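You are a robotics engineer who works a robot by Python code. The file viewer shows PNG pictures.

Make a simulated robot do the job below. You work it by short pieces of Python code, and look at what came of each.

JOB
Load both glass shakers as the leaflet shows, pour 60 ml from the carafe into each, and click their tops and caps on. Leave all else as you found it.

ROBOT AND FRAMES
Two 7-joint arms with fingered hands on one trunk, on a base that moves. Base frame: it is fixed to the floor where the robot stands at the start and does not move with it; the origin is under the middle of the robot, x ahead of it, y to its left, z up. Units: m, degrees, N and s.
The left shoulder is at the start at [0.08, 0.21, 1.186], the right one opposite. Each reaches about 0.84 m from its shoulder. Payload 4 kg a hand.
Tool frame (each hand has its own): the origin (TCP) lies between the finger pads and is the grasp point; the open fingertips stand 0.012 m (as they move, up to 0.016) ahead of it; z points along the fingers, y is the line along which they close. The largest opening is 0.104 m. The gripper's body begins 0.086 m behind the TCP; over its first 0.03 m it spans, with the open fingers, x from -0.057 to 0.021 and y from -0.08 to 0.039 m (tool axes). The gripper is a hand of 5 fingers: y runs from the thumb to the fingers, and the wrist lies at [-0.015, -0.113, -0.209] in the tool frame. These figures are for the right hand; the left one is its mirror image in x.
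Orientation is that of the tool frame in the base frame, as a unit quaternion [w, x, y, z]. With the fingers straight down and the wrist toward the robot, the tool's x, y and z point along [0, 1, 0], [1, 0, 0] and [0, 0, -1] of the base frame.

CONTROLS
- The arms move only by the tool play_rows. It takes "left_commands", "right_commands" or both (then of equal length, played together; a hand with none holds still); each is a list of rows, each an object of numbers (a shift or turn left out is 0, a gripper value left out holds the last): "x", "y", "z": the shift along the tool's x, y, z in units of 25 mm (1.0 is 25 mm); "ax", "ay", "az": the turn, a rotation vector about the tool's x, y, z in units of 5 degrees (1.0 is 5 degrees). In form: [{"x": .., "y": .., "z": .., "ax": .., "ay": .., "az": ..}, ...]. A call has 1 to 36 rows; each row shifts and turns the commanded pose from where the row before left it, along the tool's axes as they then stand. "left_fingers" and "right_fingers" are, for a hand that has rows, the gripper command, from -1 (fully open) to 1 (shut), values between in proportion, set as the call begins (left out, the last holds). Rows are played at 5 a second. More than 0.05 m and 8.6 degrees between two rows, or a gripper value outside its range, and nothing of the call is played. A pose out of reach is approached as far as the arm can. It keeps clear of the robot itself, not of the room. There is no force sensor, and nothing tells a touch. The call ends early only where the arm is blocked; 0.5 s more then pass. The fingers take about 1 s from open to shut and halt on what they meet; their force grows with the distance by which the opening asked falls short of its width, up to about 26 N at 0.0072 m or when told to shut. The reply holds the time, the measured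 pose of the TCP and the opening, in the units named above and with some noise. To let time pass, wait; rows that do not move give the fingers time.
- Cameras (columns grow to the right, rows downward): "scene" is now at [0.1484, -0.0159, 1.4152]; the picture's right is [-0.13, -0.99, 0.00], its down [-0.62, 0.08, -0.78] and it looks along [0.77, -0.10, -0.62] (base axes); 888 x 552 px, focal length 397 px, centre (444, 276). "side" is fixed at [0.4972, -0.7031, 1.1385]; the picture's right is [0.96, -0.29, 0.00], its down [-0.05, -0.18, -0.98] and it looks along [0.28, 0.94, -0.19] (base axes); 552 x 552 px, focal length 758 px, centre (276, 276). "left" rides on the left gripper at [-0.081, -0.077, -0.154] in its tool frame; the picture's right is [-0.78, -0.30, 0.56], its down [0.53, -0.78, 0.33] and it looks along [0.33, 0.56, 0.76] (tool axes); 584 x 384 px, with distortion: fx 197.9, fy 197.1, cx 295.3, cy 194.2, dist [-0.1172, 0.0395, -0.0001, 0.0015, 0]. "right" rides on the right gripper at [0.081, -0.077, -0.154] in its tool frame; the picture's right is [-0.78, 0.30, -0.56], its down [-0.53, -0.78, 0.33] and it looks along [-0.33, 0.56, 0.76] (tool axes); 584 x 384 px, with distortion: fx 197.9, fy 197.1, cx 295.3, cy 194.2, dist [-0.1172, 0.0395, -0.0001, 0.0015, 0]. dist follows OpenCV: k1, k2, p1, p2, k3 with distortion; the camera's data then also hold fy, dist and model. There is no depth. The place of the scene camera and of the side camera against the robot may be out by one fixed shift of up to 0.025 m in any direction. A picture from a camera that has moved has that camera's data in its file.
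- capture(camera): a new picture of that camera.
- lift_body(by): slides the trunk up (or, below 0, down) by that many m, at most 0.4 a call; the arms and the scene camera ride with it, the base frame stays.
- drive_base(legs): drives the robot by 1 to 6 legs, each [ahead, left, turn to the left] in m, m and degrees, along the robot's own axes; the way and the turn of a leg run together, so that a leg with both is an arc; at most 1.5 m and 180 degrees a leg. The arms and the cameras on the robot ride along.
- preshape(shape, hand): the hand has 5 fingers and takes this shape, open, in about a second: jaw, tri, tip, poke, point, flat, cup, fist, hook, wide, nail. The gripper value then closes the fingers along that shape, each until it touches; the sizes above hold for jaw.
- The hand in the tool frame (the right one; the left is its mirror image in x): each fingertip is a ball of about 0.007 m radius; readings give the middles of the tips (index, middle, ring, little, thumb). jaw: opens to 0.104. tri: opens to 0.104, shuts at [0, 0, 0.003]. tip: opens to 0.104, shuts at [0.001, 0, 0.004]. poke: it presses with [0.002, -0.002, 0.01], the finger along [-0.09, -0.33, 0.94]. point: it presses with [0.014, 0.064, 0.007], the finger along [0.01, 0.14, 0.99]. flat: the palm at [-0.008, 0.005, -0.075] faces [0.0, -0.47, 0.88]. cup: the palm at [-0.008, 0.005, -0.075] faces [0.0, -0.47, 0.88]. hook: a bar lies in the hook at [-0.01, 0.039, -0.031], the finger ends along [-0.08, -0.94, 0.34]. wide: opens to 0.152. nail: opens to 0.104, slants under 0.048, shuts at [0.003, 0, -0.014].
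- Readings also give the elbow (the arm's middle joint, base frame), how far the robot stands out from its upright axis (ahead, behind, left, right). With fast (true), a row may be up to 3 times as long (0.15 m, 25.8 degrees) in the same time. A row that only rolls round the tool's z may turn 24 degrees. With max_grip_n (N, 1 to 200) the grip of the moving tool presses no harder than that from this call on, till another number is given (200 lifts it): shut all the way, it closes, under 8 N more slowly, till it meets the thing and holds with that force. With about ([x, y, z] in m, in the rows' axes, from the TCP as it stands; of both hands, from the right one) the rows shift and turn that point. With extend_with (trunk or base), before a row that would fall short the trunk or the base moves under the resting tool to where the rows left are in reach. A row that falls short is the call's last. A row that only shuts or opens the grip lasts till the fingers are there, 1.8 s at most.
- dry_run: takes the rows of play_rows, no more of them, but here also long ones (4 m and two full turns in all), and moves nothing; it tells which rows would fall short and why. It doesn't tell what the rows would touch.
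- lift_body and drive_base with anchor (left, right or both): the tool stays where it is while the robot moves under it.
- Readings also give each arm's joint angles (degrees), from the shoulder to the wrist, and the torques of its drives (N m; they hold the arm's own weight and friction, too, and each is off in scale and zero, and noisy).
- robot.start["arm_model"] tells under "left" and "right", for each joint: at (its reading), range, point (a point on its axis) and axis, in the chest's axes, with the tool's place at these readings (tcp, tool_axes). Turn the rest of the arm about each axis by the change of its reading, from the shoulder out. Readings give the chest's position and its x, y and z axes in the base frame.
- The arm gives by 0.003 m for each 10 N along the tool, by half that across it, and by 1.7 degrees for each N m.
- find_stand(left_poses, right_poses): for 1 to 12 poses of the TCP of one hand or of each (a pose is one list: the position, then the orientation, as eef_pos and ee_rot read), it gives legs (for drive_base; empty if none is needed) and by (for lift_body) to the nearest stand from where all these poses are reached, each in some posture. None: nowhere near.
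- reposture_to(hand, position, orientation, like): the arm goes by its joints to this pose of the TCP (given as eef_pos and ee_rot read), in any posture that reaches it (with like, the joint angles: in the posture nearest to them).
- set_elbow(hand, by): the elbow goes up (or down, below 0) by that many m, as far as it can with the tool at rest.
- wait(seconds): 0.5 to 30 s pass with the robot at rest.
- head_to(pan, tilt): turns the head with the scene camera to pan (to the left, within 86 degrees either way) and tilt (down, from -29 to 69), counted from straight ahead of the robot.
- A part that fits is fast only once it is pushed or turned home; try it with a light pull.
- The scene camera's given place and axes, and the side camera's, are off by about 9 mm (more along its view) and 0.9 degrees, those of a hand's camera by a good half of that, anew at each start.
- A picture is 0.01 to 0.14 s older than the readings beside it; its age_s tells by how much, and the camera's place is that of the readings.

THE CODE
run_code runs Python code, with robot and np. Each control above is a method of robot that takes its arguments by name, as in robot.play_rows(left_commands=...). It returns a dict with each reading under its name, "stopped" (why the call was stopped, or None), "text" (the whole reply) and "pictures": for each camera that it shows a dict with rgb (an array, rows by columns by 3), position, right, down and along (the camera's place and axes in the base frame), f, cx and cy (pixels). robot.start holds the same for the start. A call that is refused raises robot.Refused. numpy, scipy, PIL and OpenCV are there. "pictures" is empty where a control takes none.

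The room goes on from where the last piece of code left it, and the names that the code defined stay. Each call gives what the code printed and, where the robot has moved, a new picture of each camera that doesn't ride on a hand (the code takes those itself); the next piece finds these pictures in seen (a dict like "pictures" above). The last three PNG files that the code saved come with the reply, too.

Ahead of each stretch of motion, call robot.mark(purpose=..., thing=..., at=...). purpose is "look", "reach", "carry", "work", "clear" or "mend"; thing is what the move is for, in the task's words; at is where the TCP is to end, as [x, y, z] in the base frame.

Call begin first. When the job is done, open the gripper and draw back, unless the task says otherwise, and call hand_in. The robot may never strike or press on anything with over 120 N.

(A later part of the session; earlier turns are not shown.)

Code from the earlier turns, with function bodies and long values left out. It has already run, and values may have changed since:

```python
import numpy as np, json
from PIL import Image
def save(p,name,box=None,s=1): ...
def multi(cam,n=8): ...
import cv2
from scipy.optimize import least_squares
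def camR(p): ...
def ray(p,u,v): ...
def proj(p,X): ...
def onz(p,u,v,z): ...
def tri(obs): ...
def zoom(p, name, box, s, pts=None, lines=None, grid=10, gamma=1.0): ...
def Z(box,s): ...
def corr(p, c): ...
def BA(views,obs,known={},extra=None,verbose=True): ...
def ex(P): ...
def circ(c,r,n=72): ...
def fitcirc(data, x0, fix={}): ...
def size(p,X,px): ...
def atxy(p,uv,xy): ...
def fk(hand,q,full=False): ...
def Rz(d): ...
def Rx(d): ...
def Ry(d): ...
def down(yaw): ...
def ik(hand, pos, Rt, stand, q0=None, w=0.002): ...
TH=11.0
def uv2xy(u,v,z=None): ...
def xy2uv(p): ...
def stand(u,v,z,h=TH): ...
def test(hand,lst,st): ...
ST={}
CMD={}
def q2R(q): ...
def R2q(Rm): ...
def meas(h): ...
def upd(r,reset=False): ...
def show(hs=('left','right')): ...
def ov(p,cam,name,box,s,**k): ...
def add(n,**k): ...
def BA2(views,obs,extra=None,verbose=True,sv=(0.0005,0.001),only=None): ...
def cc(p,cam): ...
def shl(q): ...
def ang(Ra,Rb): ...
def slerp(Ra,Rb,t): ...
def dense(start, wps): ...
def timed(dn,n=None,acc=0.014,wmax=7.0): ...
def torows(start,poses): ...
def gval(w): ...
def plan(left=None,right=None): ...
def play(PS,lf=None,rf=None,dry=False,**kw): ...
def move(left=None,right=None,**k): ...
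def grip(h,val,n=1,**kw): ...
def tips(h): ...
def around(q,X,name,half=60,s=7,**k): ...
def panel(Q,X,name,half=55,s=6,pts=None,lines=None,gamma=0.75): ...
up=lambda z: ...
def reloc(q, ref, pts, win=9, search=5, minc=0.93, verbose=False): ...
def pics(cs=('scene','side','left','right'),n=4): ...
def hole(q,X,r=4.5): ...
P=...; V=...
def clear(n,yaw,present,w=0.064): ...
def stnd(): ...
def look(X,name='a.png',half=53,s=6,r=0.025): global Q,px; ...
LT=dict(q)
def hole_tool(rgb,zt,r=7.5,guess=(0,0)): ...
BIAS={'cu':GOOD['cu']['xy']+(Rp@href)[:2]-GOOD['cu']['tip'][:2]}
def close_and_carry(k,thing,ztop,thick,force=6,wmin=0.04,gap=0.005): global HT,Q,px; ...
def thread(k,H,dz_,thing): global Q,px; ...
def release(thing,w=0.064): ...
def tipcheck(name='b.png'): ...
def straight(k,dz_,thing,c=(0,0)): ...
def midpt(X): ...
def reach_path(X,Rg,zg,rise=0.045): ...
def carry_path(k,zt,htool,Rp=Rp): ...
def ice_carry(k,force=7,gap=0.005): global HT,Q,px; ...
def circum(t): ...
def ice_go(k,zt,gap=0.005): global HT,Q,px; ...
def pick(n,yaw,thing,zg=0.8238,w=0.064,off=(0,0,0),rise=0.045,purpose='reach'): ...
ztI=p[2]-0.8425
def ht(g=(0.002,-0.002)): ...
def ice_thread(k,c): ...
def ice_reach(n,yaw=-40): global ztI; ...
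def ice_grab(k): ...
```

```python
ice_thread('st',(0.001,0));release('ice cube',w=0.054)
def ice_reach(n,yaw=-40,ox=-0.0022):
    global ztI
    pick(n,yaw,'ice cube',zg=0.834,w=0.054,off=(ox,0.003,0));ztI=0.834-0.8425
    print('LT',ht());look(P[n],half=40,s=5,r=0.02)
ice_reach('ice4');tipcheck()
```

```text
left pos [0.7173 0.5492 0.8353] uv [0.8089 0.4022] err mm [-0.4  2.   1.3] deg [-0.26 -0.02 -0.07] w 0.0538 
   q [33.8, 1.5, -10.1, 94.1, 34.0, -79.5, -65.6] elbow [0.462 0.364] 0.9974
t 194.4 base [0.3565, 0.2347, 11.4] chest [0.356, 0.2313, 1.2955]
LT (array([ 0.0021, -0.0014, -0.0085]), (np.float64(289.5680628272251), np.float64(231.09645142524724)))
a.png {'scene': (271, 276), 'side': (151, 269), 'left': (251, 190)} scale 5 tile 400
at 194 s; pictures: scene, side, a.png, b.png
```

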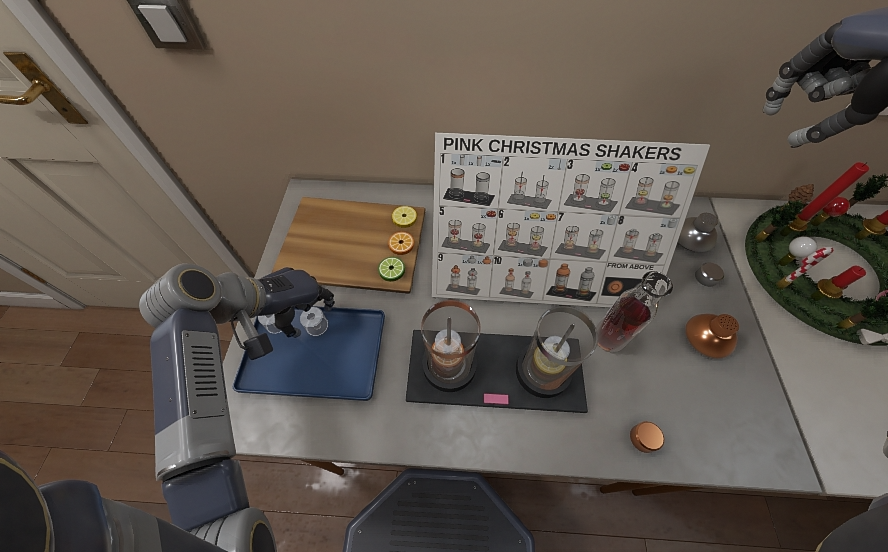

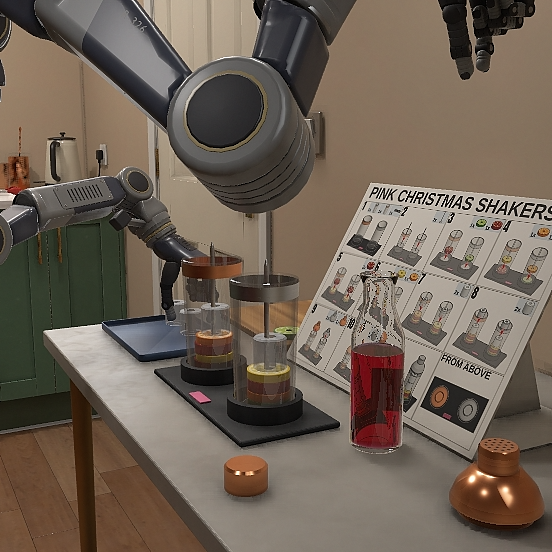

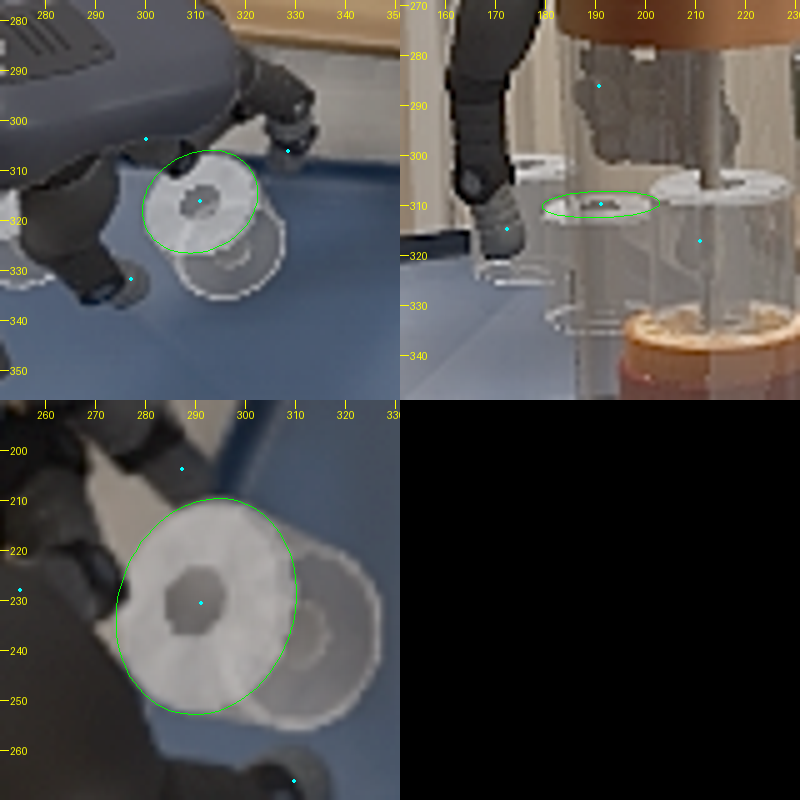

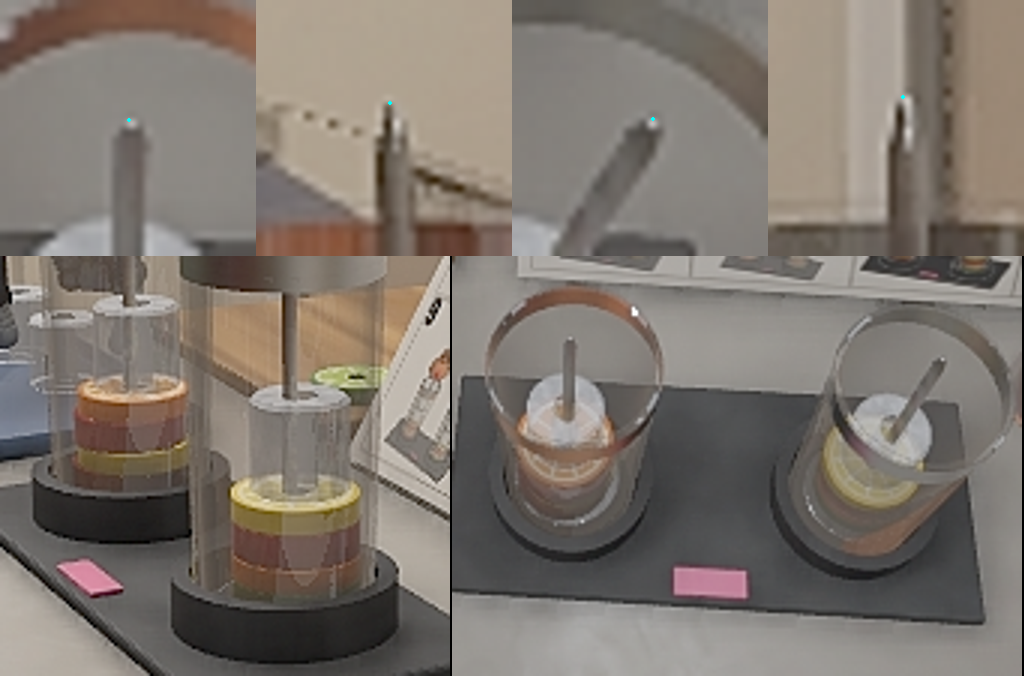

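```python
ice_grab('cu')
```

```text
before [ 0.001  -0.0019 -0.0085] after [ 0.008  -0.0002 -0.0085] 0.0212 [0.0008, 0.0151, 0.0037] [0.0001, -0.0206, 0.0025]
Traceback (most recent call last):
  File "code75", line 2, in <module>
    ice_grab('cu')
    ~~~~~~~~^^^^^^
  File "code73", line 7, in ice_grab
    if abs(h1[0]-0.0013)>0.0018 or ST['left_grip_width']<0.028:raise RuntimeError('moved')
                                                               ^^^^^^^^^^^^^^^^^^^^^^^^^^^
RuntimeError: moved
at 196 s; pictures: scene, side
```

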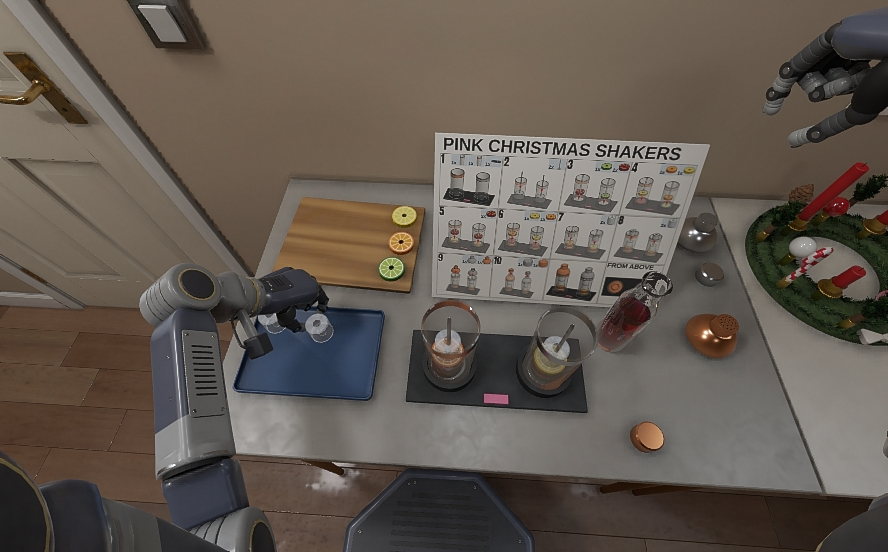

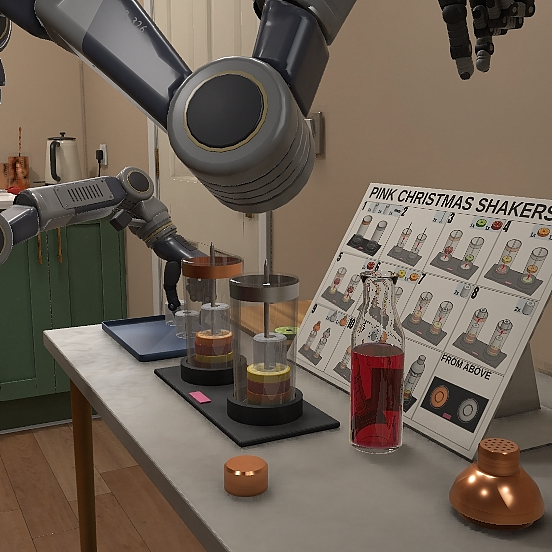

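```python
robot.mark(purpose='mend',thing='ice cube',at=CMD['left'][0].tolist())
grip('left',gval(0.056));print(ST['left_fingertips'])
Q=pics(('scene','side','left'),8)
px=panel(Q,P['ice4']-up(0.008),'a.png',half=40,s=8,pts=np.r_[tips('left')[[0,4]],[P['ice4']]],gamma=.8)
```

```text
[[0.0, 0.0346, 0.0038], [0.0083, -0.0039, -0.0471], [0.0249, -0.0073, -0.0566], [0.0363, -0.0083, -0.0617], [0.0, -0.0357, 0.0025]]
a.png {'scene': (272, 278), 'side': (151, 274), 'left': (255, 193)} scale 8 tile 640
at 197 s; pictures: scene, side, a.png
```

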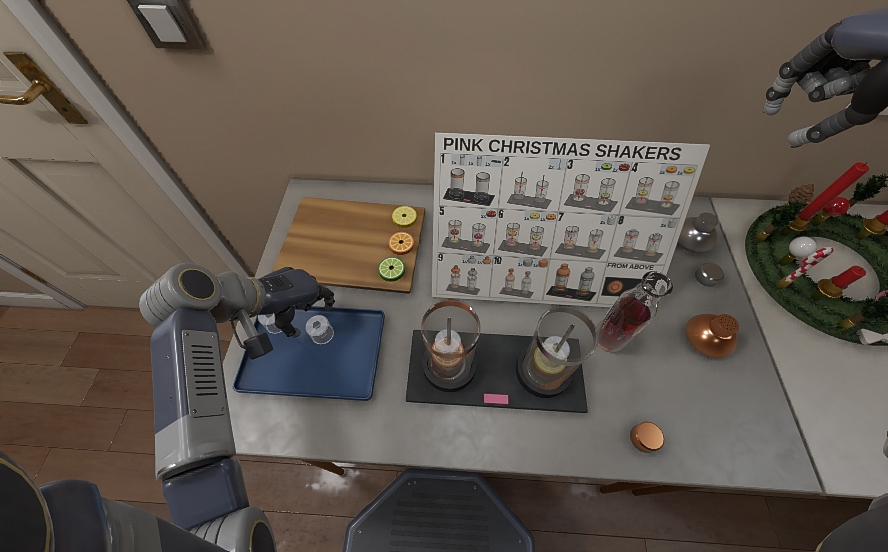

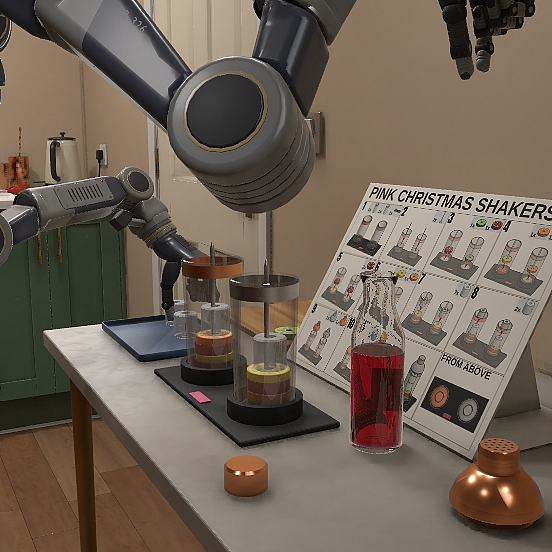

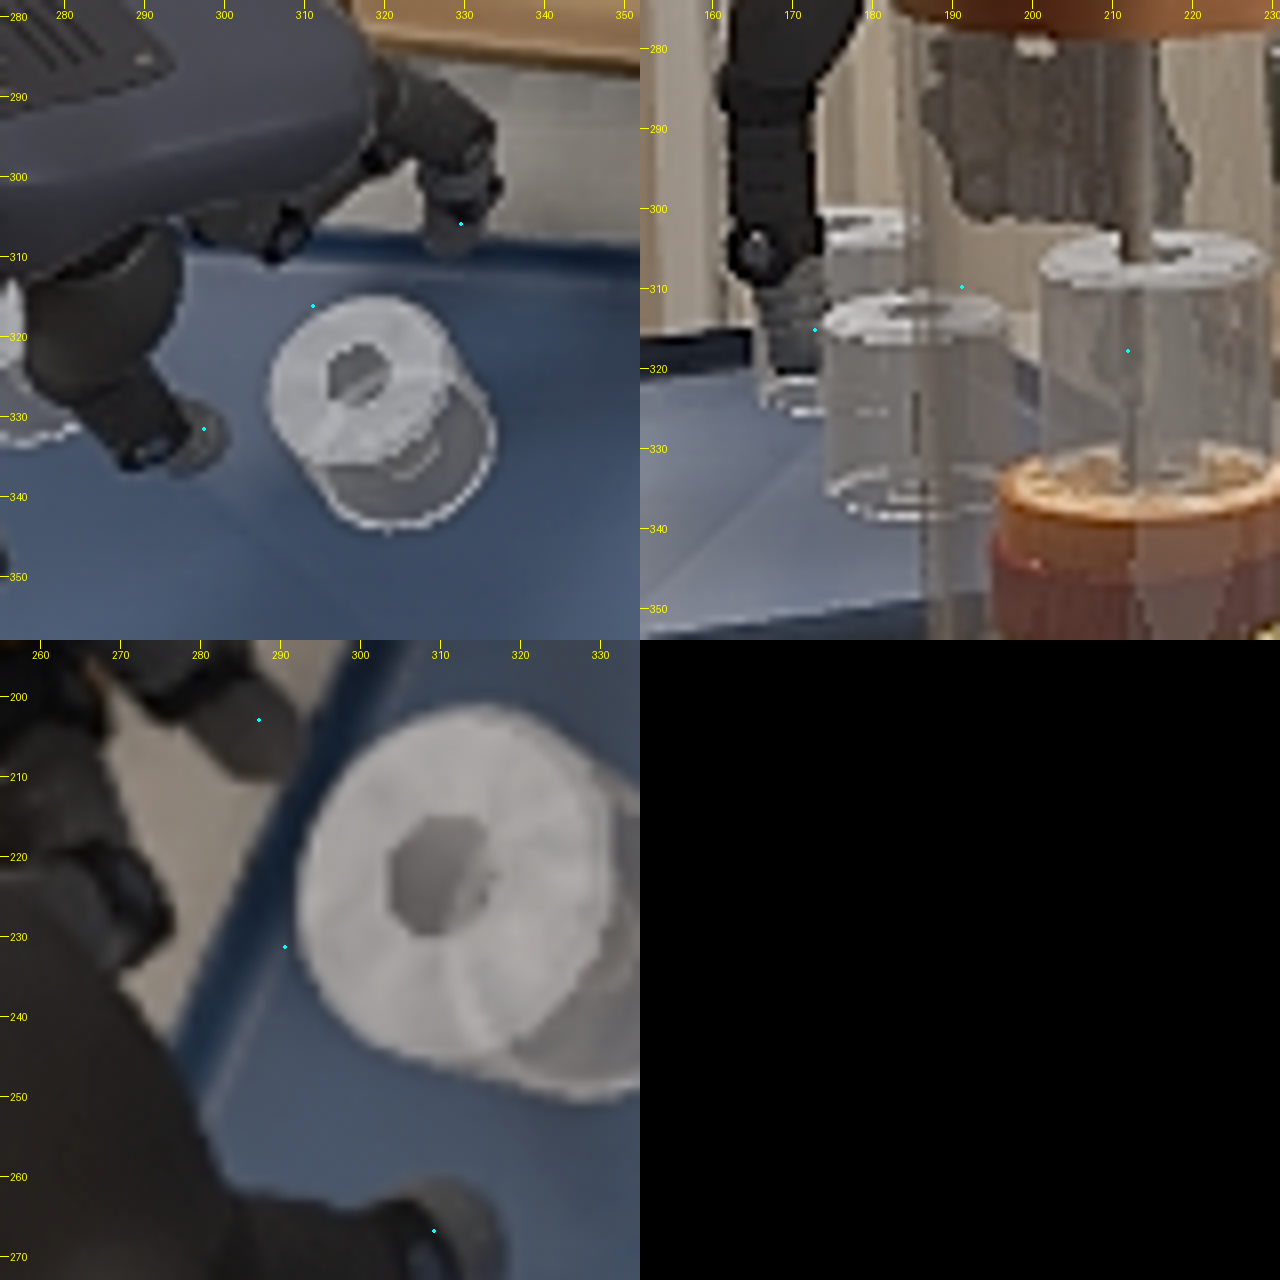

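```python
h,uv=ht((-0.017,-0.003));print(h,uv)
Hc,e=tri([px('scene',357,374),px('side',922,309)]);p,Rm=CMD['left'];print(Hc,Rm.T@(Hc-p),e);P['ice4']=Hc
NX=0.0016
move(left=[(p+Rm@[h[0]-NX,h[1]+0.0022,0],Rm,0.012)])
def ice_grab(k,go=True):
    h,uv=ht();p,Rm=CMD['left'];dx=h[0]-NX;print('first',h)
    if abs(dx)>0.003:raise RuntimeError('far off')
    if abs(dx)>0.0004:move(left=[(p+Rm@[dx,h[1]+0.0022,0],Rm,0.01)])
    h0,_=ht();grip('left',1.0,max_grip_n=7.5);h1,_=ht();print('before',h0,'after',h1,ST['left_grip_width'],ST['left_fingertips'][0],ST['left_fingertips'][4])
    if abs(h1[0]-NX)>0.0015 or ST['left_grip_width']<0.028:raise RuntimeError('moved')
    ice_go(k,ztI);print(ht())
ice_grab('cu')
```

```text
[-0.0184 -0.0047 -0.0085] (np.float64(308.74386503067484), np.float64(223.30010224948876))
[0.7043 0.5347 0.842 ] [-0.0182 -0.0057 -0.008 ] [0.0006 0.0006]
first [ 0.0003 -0.0026 -0.0085]
before [ 0.0009 -0.0028 -0.0085] after [ 0.0198  0.0132 -0.0085] 0.0243 [0.0001, 0.0181, 0.0036] [0.0, -0.0212, 0.0028]
Traceback (most recent call last):
  File "code77", line 13, in <module>
    ice_grab('cu')
    ~~~~~~~~^^^^^^
  File "code77", line 11, in ice_grab
    if abs(h1[0]-NX)>0.0015 or ST['left_grip_width']<0.028:raise RuntimeError('moved')
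                                                           ^^^^^^^^^^^^^^^^^^^^^^^^^^^
RuntimeError: moved
at 200 s; pictures: scene, side
```

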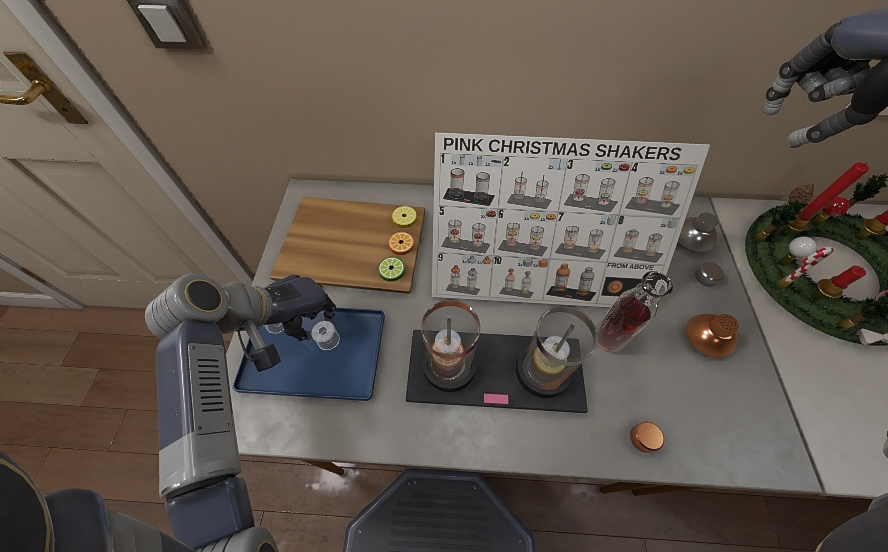

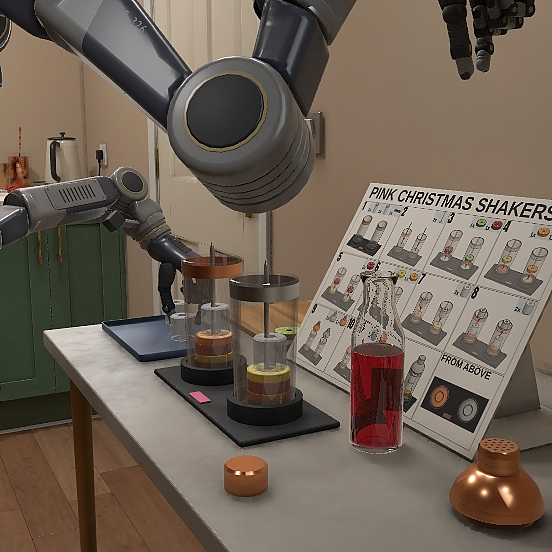

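```python
grip('left',gval(0.054));print(ST['left_fingertips'])
Q=pics(('scene','side','left'),8)
px=panel(Q,P['ice4']-up(0.008),'a.png',half=40,s=8,pts=np.r_[tips('left')[[0,4]],[P['ice4']]],gamma=.8)
print(ht((-0.012,-0.003)))
```

```text
[[0.0001, 0.0339, 0.0032], [0.0083, -0.0039, -0.0471], [0.0249, -0.0073, -0.0566], [0.0363, -0.0083, -0.0617], [-0.0002, -0.0356, 0.0027]]
a.png {'scene': (277, 286), 'side': (146, 277), 'left': (257, 192)} scale 8 tile 640
(array([-0.0179, -0.0028, -0.0085]), (np.float64(307.5075690504396), np.float64(221.7695679281751)))
at 201 s; pictures: scene, side, a.png
```

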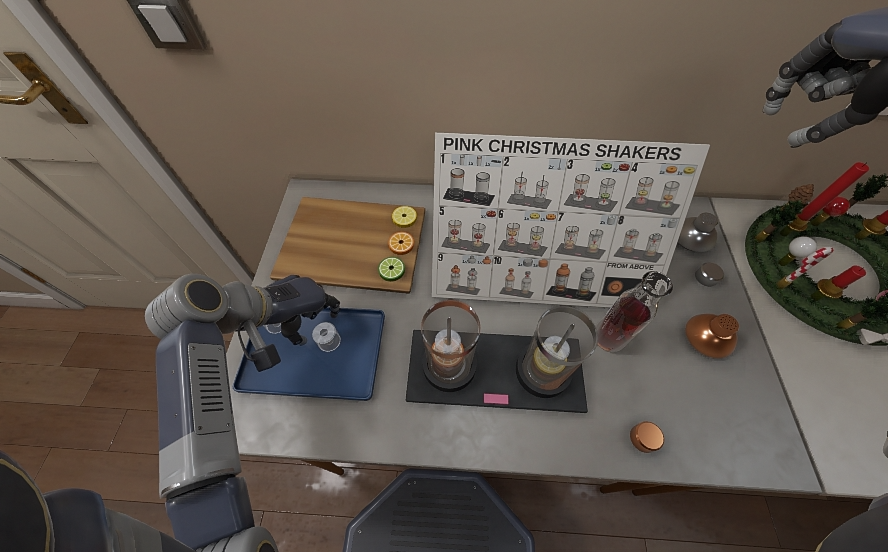

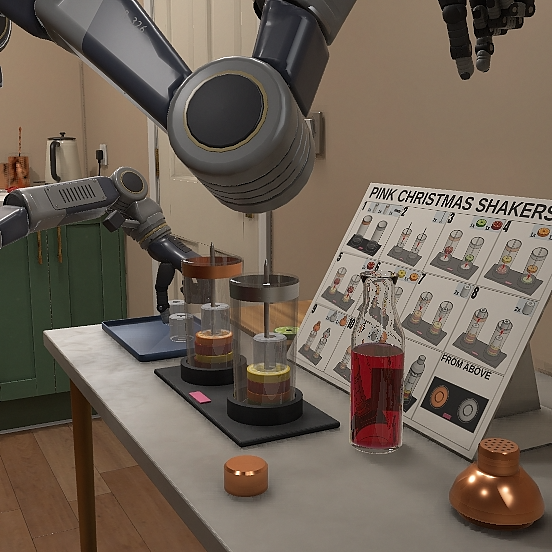

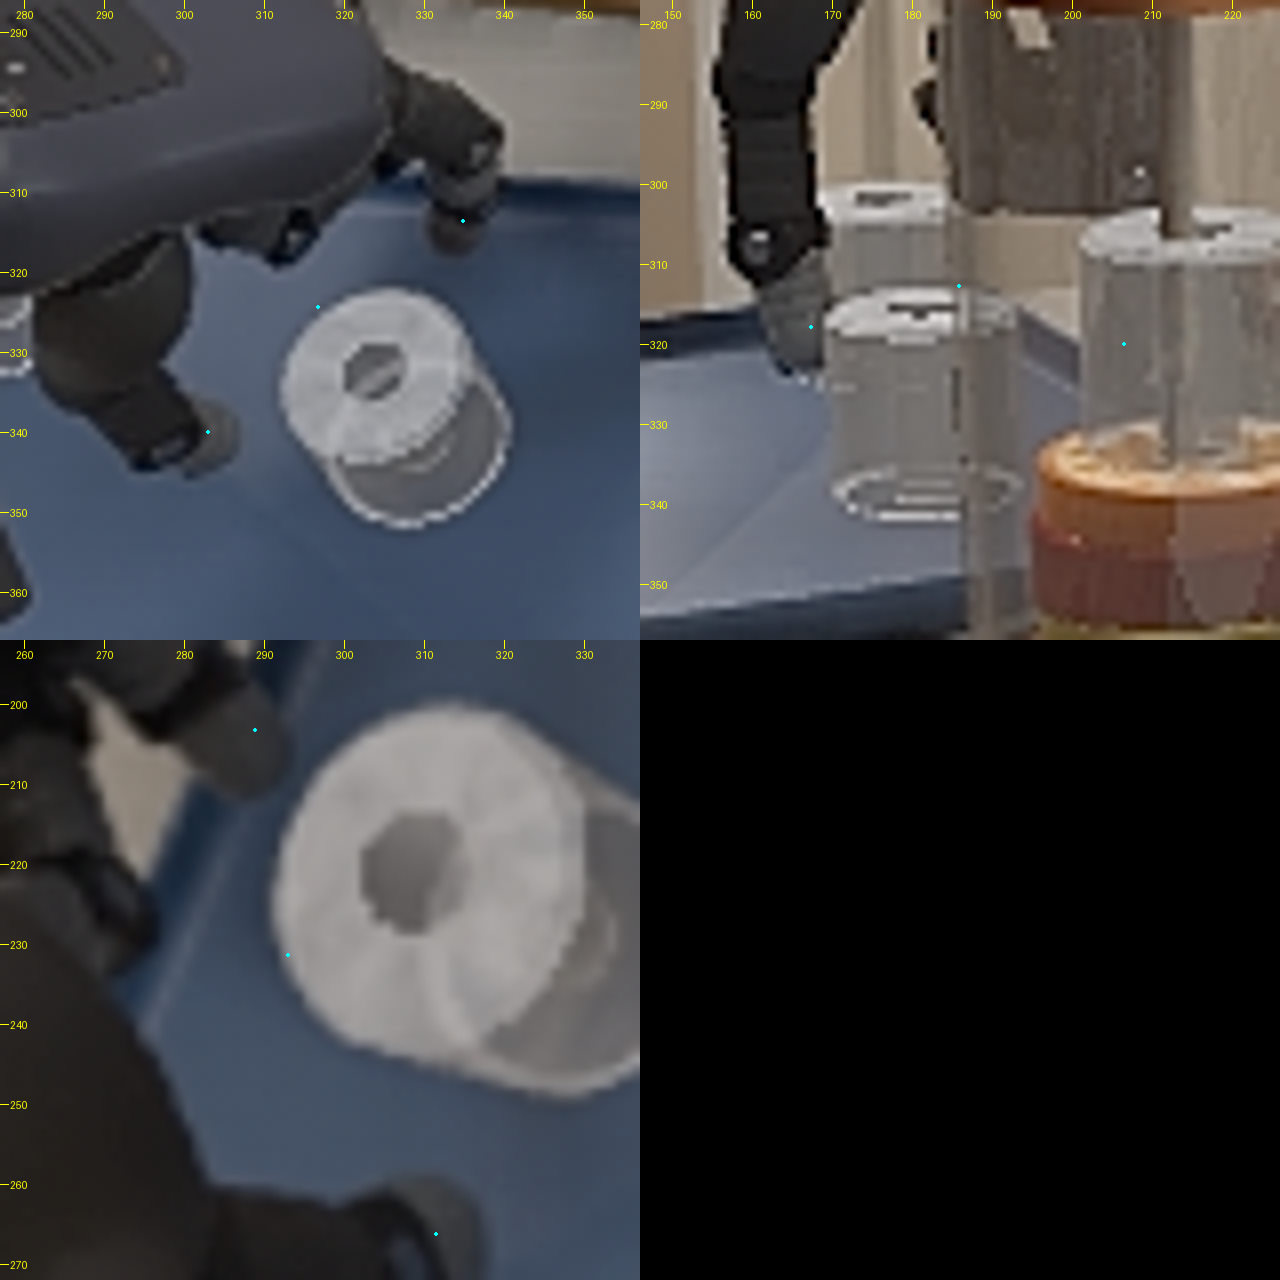

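```python
def rect(q,X,half=0.024,n=480,Rm=None):
    Rm=CMD['left'][1] if Rm is None else Rm
    t=np.linspace(-half,half,n);a,b=np.meshgrid(t,-t)
    ex_,ey_=np.cross(Rm[:,1],[0,0,1.]),Rm[:,1]   # picture up = tool y, seen from above
    pts=X+a.reshape(-1,1)*ex_+b.reshape(-1,1)*ey_
    uv=proj(q,pts).reshape(n,n,2)-0.5
    return cv2.remap(q['rgb'],uv[...,0].astype(np.float32),uv[...,1].astype(np.float32),cv2.INTER_CUBIC)
def octa(q,X):
    # radius of the hole's edge against angle; 8th harmonic gives the corners' direction (from tool y, to the left)
    im=cv2.cvtColor(rect(q,X,0.012,241),cv2.COLOR_RGB2GRAY).astype(np.float32);c=np.array([120.,120.])
    th=np.radians(np.arange(0,360,3));rs=np.arange(35,105,0.5)
    for it in range(3):
        xs=c[0]-np.outer(np.sin(th),rs);ys=c[1]-np.outer(np.cos(th),rs)
        pr=cv2.remap(im,xs.astype(np.float32),ys.astype(np.float32),cv2.INTER_LINEAR);g=np.clip(np.diff(pr,axis=1),0,None)**3
        r=(g*rs[1:]).sum(1)/g.sum(1)
        c=c+np.array([-2*np.mean(r*np.sin(th)),-2*np.mean(r*np.cos(th))])
    out={}
    for k in (6,7,8,9,10,12):
        z=np.mean(r*np.exp(1j*k*th));out[k]=(round(2*abs(z)*0.1,3),round(np.degrees(np.angle(z))/k,1))
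    return out,r.mean()*0.1,(c-120)*0.1
Ql=pics(('left','scene'),16);p,Rm=meas('left')
X4=onz(Ql['left'],*hole(Ql['left'],p+Rm@[-0.018,-0.003,-0.0085],r=10),0.8425)
X3=onz(Ql['left'],*hole(Ql['left'],P['ice3'],r=10),0.8425)
X4s=onz(Ql['scene'],*px('scene',372,371)[1:],0.8425)
print(X4,X4s,octa(Ql['left'],X4),octa(Ql['scene'],X4s))
print('ice3',octa(V['L2'],P['ice3']),'ice4 at start',octa(V['L2'],np.array([0.7162,0.5505,0.8425])),octa(V['S2'],np.array([0.7162,0.5505,0.8425])))
print('ice2',octa(V['S2'],P['ice2']),octa(V['L2'],P['ice2']))
ims=[rect(Ql['left'],X4),rect(Ql['scene'],X4s),rect(V['L2'],P['ice3']),rect(V['L2'],P['ice2'])]
Image.fromarray(np.vstack([np.hstack(ims[:2]),np.hstack(ims[2:])])).save('a.png')
```

```text
[0.6963 0.5194 0.8425] [0.693  0.517  0.8425] ({6: (np.float64(0.185), np.float64(-17.0)), 7: (np.float64(0.045), np.float64(-1.6)), 8: (np.float64(0.103), np.float64(-12.8)), 9: (np.float64(0.105), np.float64(-0.9)), 10: (np.float64(0.038), np.float64(-15.0)), 12: (np.float64(0.099), np.float64(-2.9))}, np.float64(6.749706869538272), array([ 1.088 , -0.2996])) ({6: (np.float64(0.105), np.float64(7.9)), 7: (np.float64(0.131), np.float64(15.8)), 8: (np.float64(0.058), np.float64(-21.6)), 9: (np.float64(0.077), np.float64(0.0)), 10: (np.float64(0.042), np.float64(-11.4)), 12: (np.float64(0.017), np.float64(10.2))}, np.float64(6.790241923128616), array([ 0.5874, -0.4041]))
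ice3 ({6: (np.float64(0.134), np.float64(3.7)), 7: (np.float64(0.075), np.float64(19.3)), 8: (np.float64(0.079), np.float64(16.2)), 9: (np.float64(0.108), np.float64(-16.5)), 10: (np.float64(0.121), np.float64(-12.3)), 12: (np.float64(0.029), np.float64(3.1))}, np.float64(6.828455429023212), array([0.5489, 0.3501])) ice4 at start ({6: (np.float64(0.133), np.float64(-21.4)), 7: (np.float64(0.162), np.float64(-3.8)), 8: (np.float64(0.135), np.float64(-11.5)), 9: (np.float64(0.044), np.float64(4.5)), 10: (np.float64(0.05), np.float64(-0.0)), 12: (np.float64(0.016), np.float64(-5.3))}, np.float64(6.709258111744432), array([0.1705, 0.3087])) ({6: (np.float64(0.508), np.float64(26.7)), 7: (np.float64(0.404), np.float64(5.4)), 8: (np.float64(0.189), np.float64(2.1)), 9: (np.float64(0.081), np.float64(-19.9)), 10: (np.float64(0.219), np.float64(-11.3)), 12: (np.float64(0.085), np.float64(0.8))}, np.float64(6.256682413671184), array([-0.8408,  0.1031]))
ice2 ({6: (np.float64(0.048), np.float64(-7.4)), 7: (np.float64(0.115), np.float64(3.7)), 8: (np.float64(0.069), np.float64(18.7)), 9: (np.float64(0.067), np.float64(11.6)), 10: (np.float64(0.08), np.float64(-13.2)), 12: (np.float64(0.067), np.float64(-3.6))}, np.float64(6.8882278674400315), array([0.1782, 0.1729])) ({6: (np.float64(0.28), np.float64(2.3)), 7: (np.float64(0.333), np.float64(6.7)), 8: (np.float64(0.067), np.float64(17.5)), 9: (np.float64(0.083), np.float64(-14.2)), 10: (np.float64(0.13), np.float64(8.1)), 12: (np.float64(0.093), np.float64(6.6))}, np.float64(6.274268698688578), array([0.356 , 0.6157]))
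at 201 s; pictures: a.png
```

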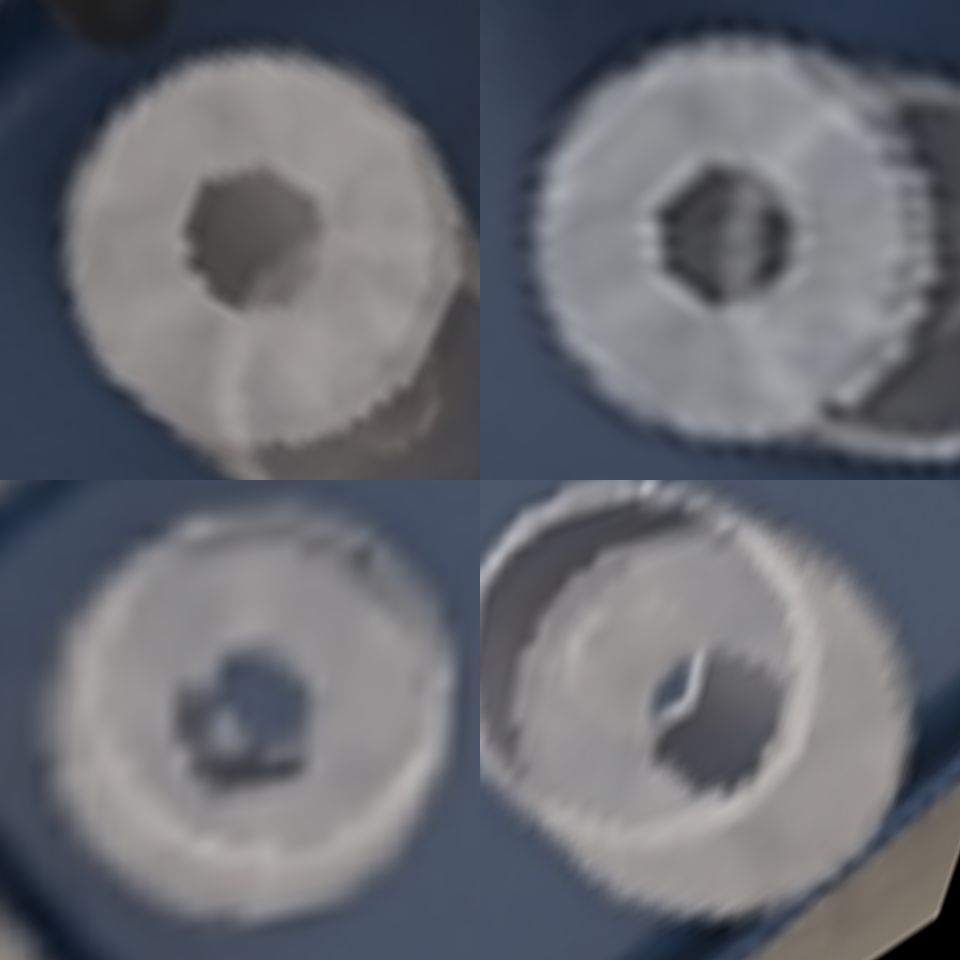

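```python
def ht2(guess=None,n=8):
    rgb=multi('left',n)['rgb'];h,_=hole_tool(rgb,ztI,r=10,guess=(0.002,-0.002) if guess is None else guess)
    q=dict(LT,rgb=rgb);g=cv2.cvtColor(rgb,cv2.COLOR_RGB2GRAY).astype(np.float32);c=h[:2].copy()
    th=np.radians(np.arange(0,360,4));rs=np.arange(0.0045,0.0095,0.0001);U=np.c_[np.cos(th),np.sin(th)]
    for it in range(4):
        pts=np.array([[*(c+r*u),ztI] for u in U for r in rs]);uv=(proj(q,pts)-0.5).reshape(len(th),len(rs),2).astype(np.float32)
        pr=cv2.remap(g,uv[...,0],uv[...,1],cv2.INTER_CUBIC);gr=np.clip(cv2.GaussianBlur(np.diff(pr,axis=1),(9,1),2),1e-6,None)**4
        r=(gr*(rs[1:]-0.00005)).sum(1)/gr.sum(1)
        s=least_squares(lambda x:(x[2]+U@x[:2]-r)*1000,[0,0,0.0068],loss='soft_l1',f_scale=0.2,x_scale=0.001);c=c+s.x[:2]
    return c,s.x[2],h[:2]
c,r_,hb=ht2((-0.018,-0.003));print(c,r_,hb)
p,Rm=CMD['left'];Xc=p+Rm@np.r_[c,0];Rg=down(TH-30);NT=np.array([0.0011,-0.0012])
move(left=[(Xc-Rg@np.r_[NT,0],Rg,0.012)])
def centre():
    for i in range(3):
        c,r_,hb=ht2();print('edge',c,r_,'blob',hb);d=c-NT
        if abs(d[0])>0.003:raise RuntimeError('far off')
        if abs(d[0])<0.00035:break
        p,Rm=CMD['left'];move(left=[(p+Rm@np.r_[d,0],Rm,0.01)])
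def ice_grab(k):
    centre();grip('left',1.0,max_grip_n=7.5);c,r_,hb=ht2();print('after',c,r_,hb,ST['left_grip_width'],ST['left_fingertips'][0],ST['left_fingertips'][4])
    if abs(c[0]-NT[0])>0.0015 or ST['left_grip_width']<0.028:raise RuntimeError('moved')
    ice_go(k,ztI);print(ht2())
ice_grab('cu')
```

```text
[-0.0192 -0.0028] 0.006845894999820661 [-0.0179 -0.0028]
edge [ 0.0008 -0.001 ] 0.006664837355164296 blob [ 0.0011 -0.0015]
after [ 0.0001 -0.0013] 0.006770011029246061 [ 0.0006 -0.0019] 0.0349 [-0.0003, 0.0231, 0.004] [0.0002, -0.0251, 0.0037]
hole in tool [ 0.0006 -0.0019 -0.0085] (np.float64(290.97037230159555), np.float64(230.8134633434143))
left pos [0.7054 0.2976 1.0321] uv [0.7492 0.1575] err mm [0.5 1.8 2.1] deg [-0.15  0.07 -0.04] w 0.0348 
   q [4.8, 20.7, -34.1, 121.0, 29.3, -101.5, -14.0] elbow [0.56  0.387] 1.0095
t 206.9 base [0.3565, 0.2347, 11.4] chest [0.3561, 0.231, 1.2955]
a.png {'scene': (407, 267), 'side': (169, 183), 'left': (263, 192)} scale 7 tile 588
(array([ 0.0002, -0.001 ]), np.float64(0.006892948066024005), array([ 0.0011, -0.0026]))
at 207 s; pictures: scene, side, a.png
```

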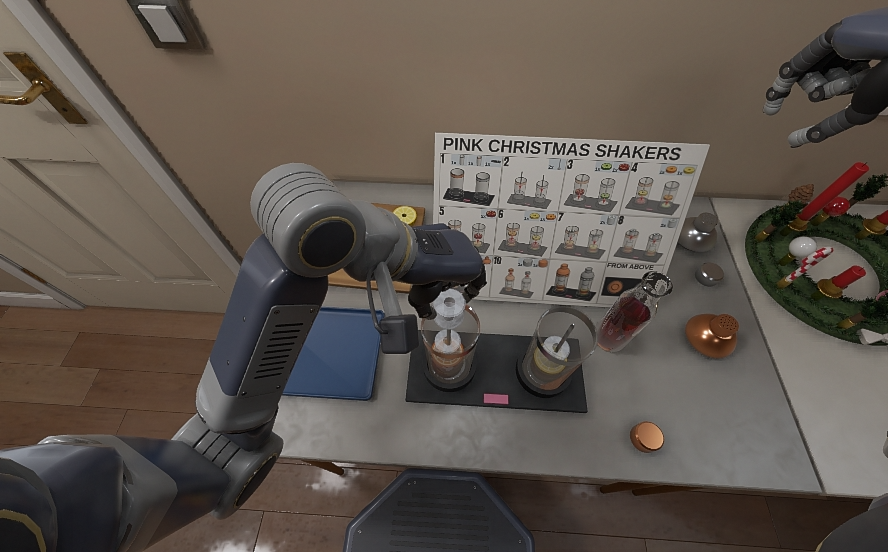

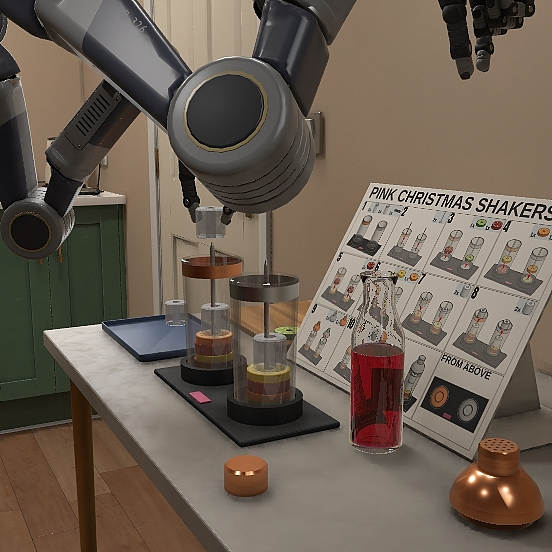

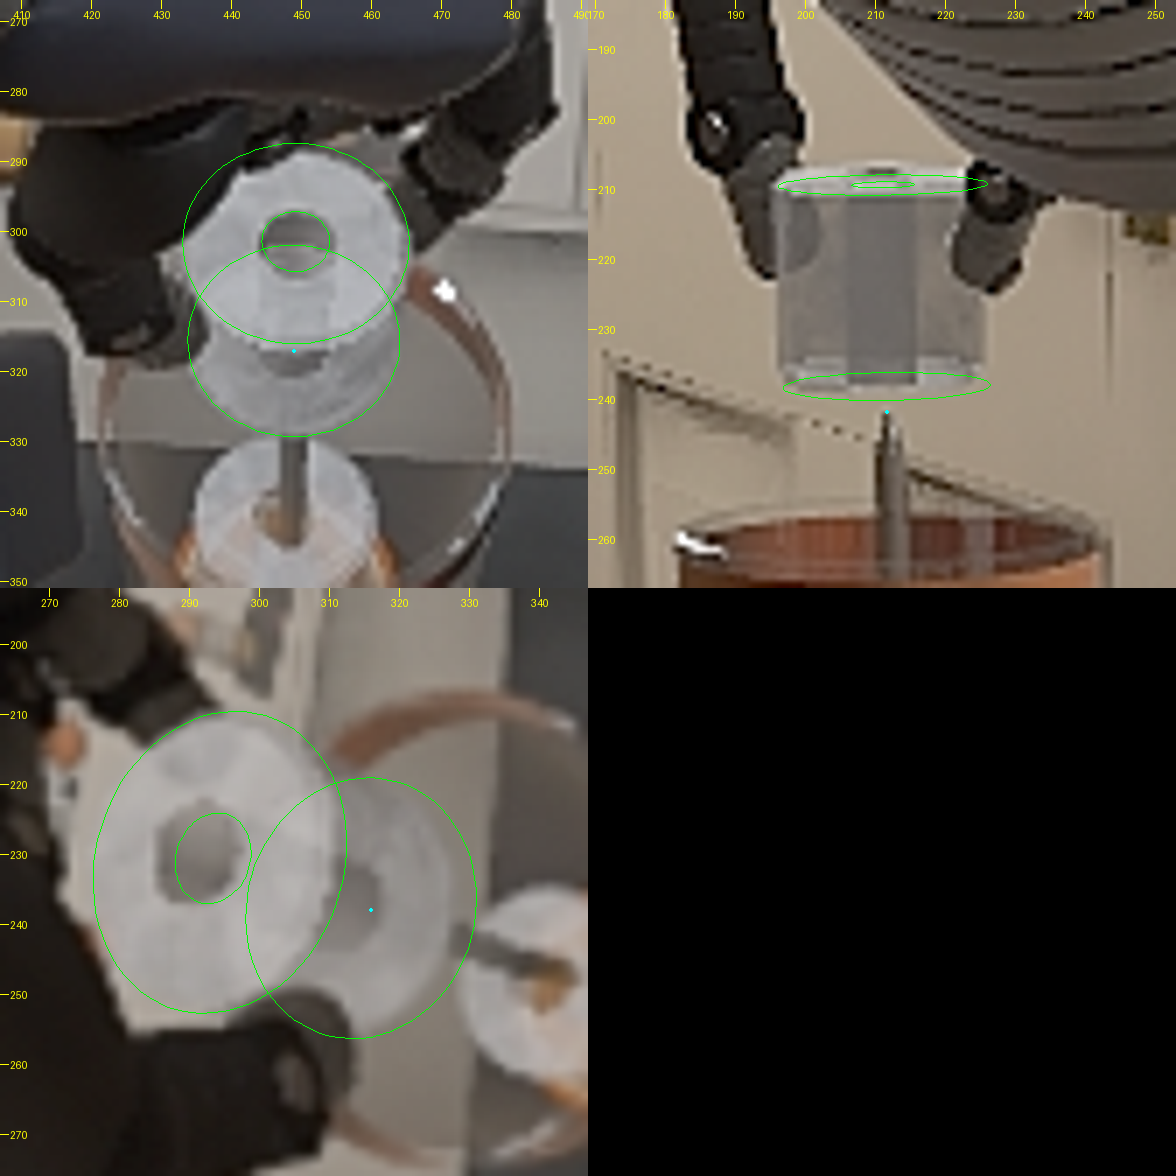

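```python
ice_thread('cu',(0.0005,0));release('ice cube',w=0.054)
ice_reach('ice3',yaw=-45,ox=-0.002);tipcheck()
print(ht2())
Ql=pics(('left','scene'),16);p,Rm=meas('left')
X3=onz(Ql['left'],*hole(Ql['left'],p+Rm@[0.001,-0.002,-0.0085],r=10),0.8425);print(octa(Ql['left'],X3))
Image.fromarray(np.hstack([rect(Ql['left'],X3),rect(Ql['scene'],P['ice3'])])).save('c.png')
```

```text
left pos [0.7042 0.6227 0.8344] uv [0.8101 0.4769] err mm [0.4 1.1 0.4] deg [ 0.2   0.11 -0.46] w 0.0532 
   q [42.5, 11.0, -7.7, 84.5, 37.9, -88.6, -79.4] elbow [0.496 0.398] 0.9963
t 213.7 base [0.3565, 0.2347, 11.4] chest [0.3561, 0.2316, 1.2955]
LT (array([ 0.0003, -0.0024, -0.0085]), (np.float64(291.3369811228422), np.float64(231.19643621771735)))
a.png {'scene': (229, 273), 'side': (136, 261), 'left': (254, 190)} scale 5 tile 400
(array([-0.0006, -0.0015]), np.float64(0.006680268172861976), array([ 0.0003, -0.0024]))
({6: (np.float64(0.067), np.float64(4.6)), 7: (np.float64(0.208), np.float64(18.8)), 8: (np.float64(0.018), np.float64(21.4)), 9: (np.float64(0.045), np.float64(-5.8)), 10: (np.float64(0.068), np.float64(-2.2)), 12: (np.float64(0.075), np.float64(-2.6))}, np.float64(6.863603244117056), array([ 0.9201, -0.9225]))
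at 214 s; pictures: scene, side, a.png, b.png, c.png
```

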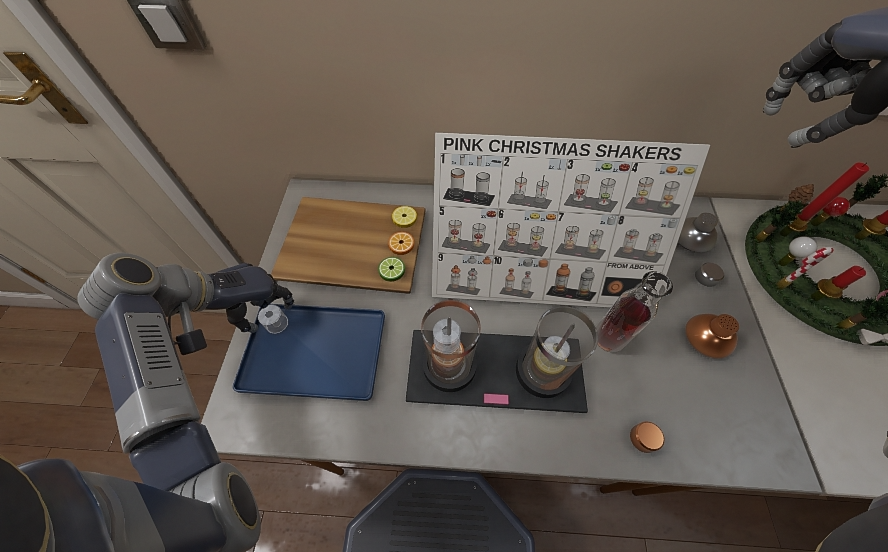

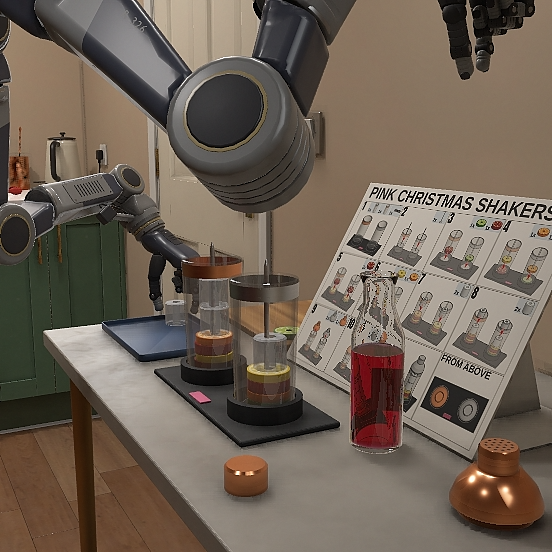

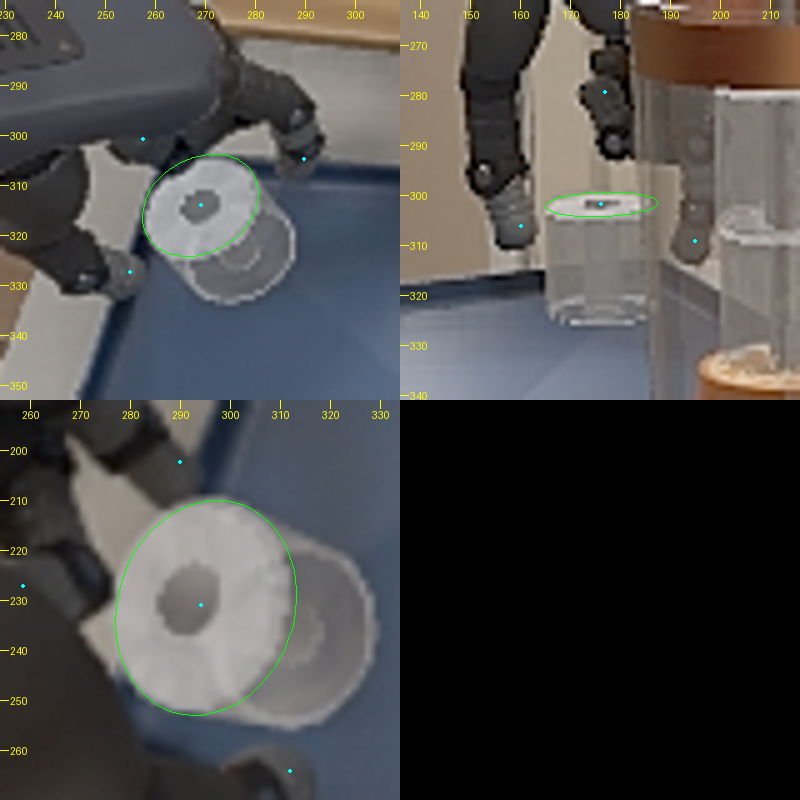

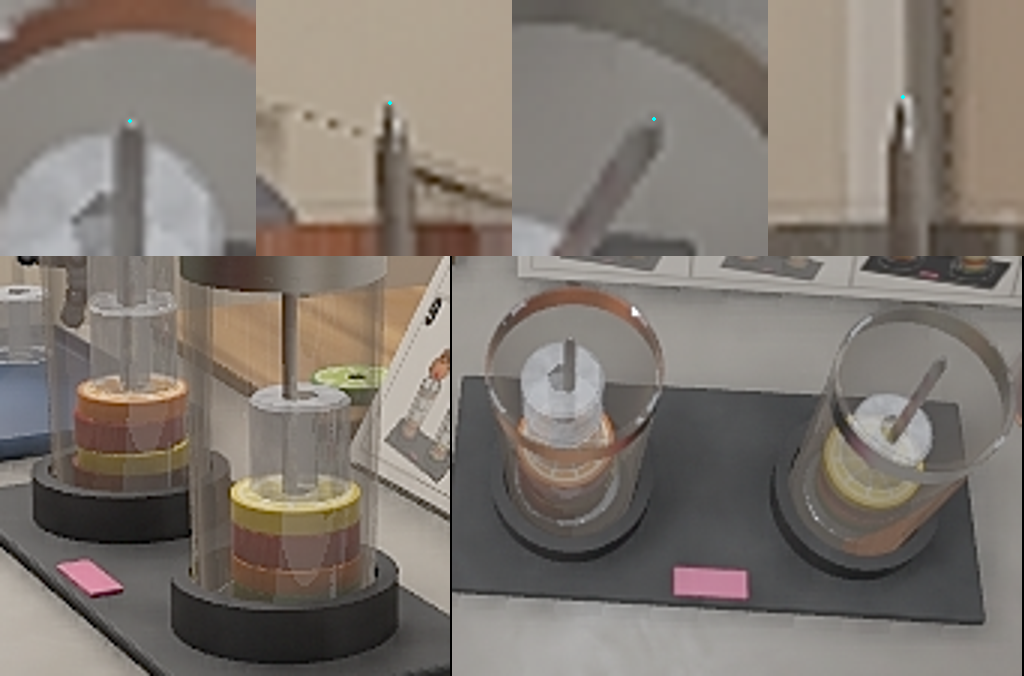

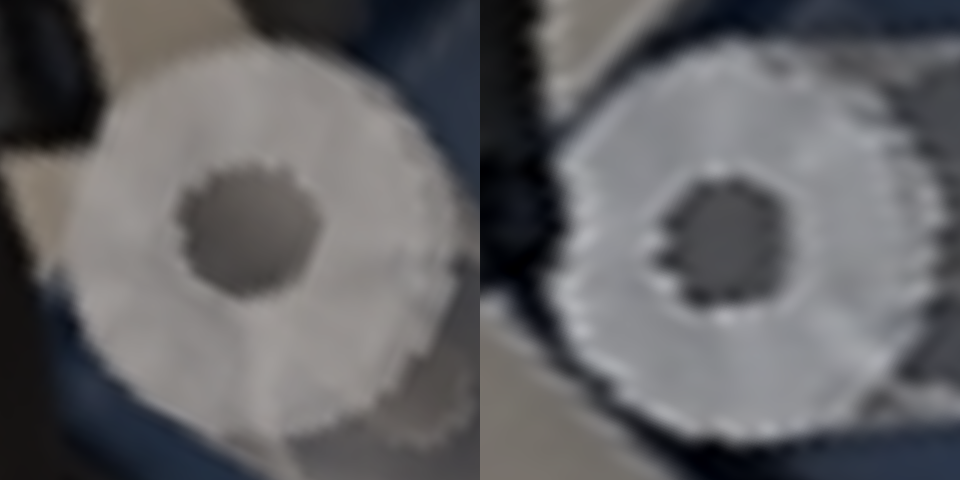

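```python
show(['left','right'])
```

```text
left pos [0.7042 0.6227 0.8344] uv [0.8101 0.4769] err mm [0.4 1.1 0.4] deg [ 0.2   0.11 -0.46] w 0.0532 
   q [42.5, 11.0, -7.7, 84.5, 37.9, -88.6, -79.4] elbow [0.496 0.398] 0.9963
right pos [ 0.9108 -0.0135  1.2085] uv [ 0.8915 -0.187 ] err mm [ 0.  -1.1  0.6] deg [0. 0. 0.] w 0.0259 
   q [60.3, 61.5, -29.4, 97.5, 68.6, -98.6, -14.8] elbow [ 0.591 -0.274] 1.1382
t 213.7 base [0.3565, 0.2347, 11.4] chest [0.3561, 0.2316, 1.2955]
at 214 s; pictures: none, as the robot has not moved
```

```python
robot.mark(purpose='reach',thing='ice cube',at=CMD['left'][0].tolist())
ice_grab('st')
```

```text
edge [-0.0006 -0.0015] 0.006682202812273557 blob [ 0.0003 -0.0024]
edge [ 0.0019 -0.0012] 0.006794297812905559 blob [ 0.0027 -0.0021]
edge [ 0.0005 -0.0018] 0.006728550225329016 blob [ 0.0014 -0.0028]
after [ 0.0006 -0.0035] 0.00689842254327564 [ 0.0015 -0.0045] 0.0332 [-0.0003, 0.0229, 0.0041] [-0.0003, -0.027, 0.0022]
hole in tool [ 0.0015 -0.0045 -0.0085] (np.float64(291.00276563368027), np.float64(233.7976256612159))
left pos [0.7365 0.1321 1.0308] uv [ 0.7482 -0.0109] err mm [-0.5 -0.3  0.7] deg [ 0.08 -0.21  0.11] w 0.0326 
   q [-21.5, 38.2, -39.0, 98.4, 21.6, -89.6, 9.2] elbow [0.635 0.32 ] 1.0491
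t 221.7 base [0.3565, 0.2347, 11.4] chest [0.3576, 0.23, 1.2964]
a.png {'scene': (535, 274), 'side': (223, 198), 'left': (263, 197)} scale 7 tile 588
(array([ 0.0007, -0.0034]), np.float64(0.0067747325599666905), array([ 0.0014, -0.0048]))
at 222 s; pictures: scene, side, a.png
```

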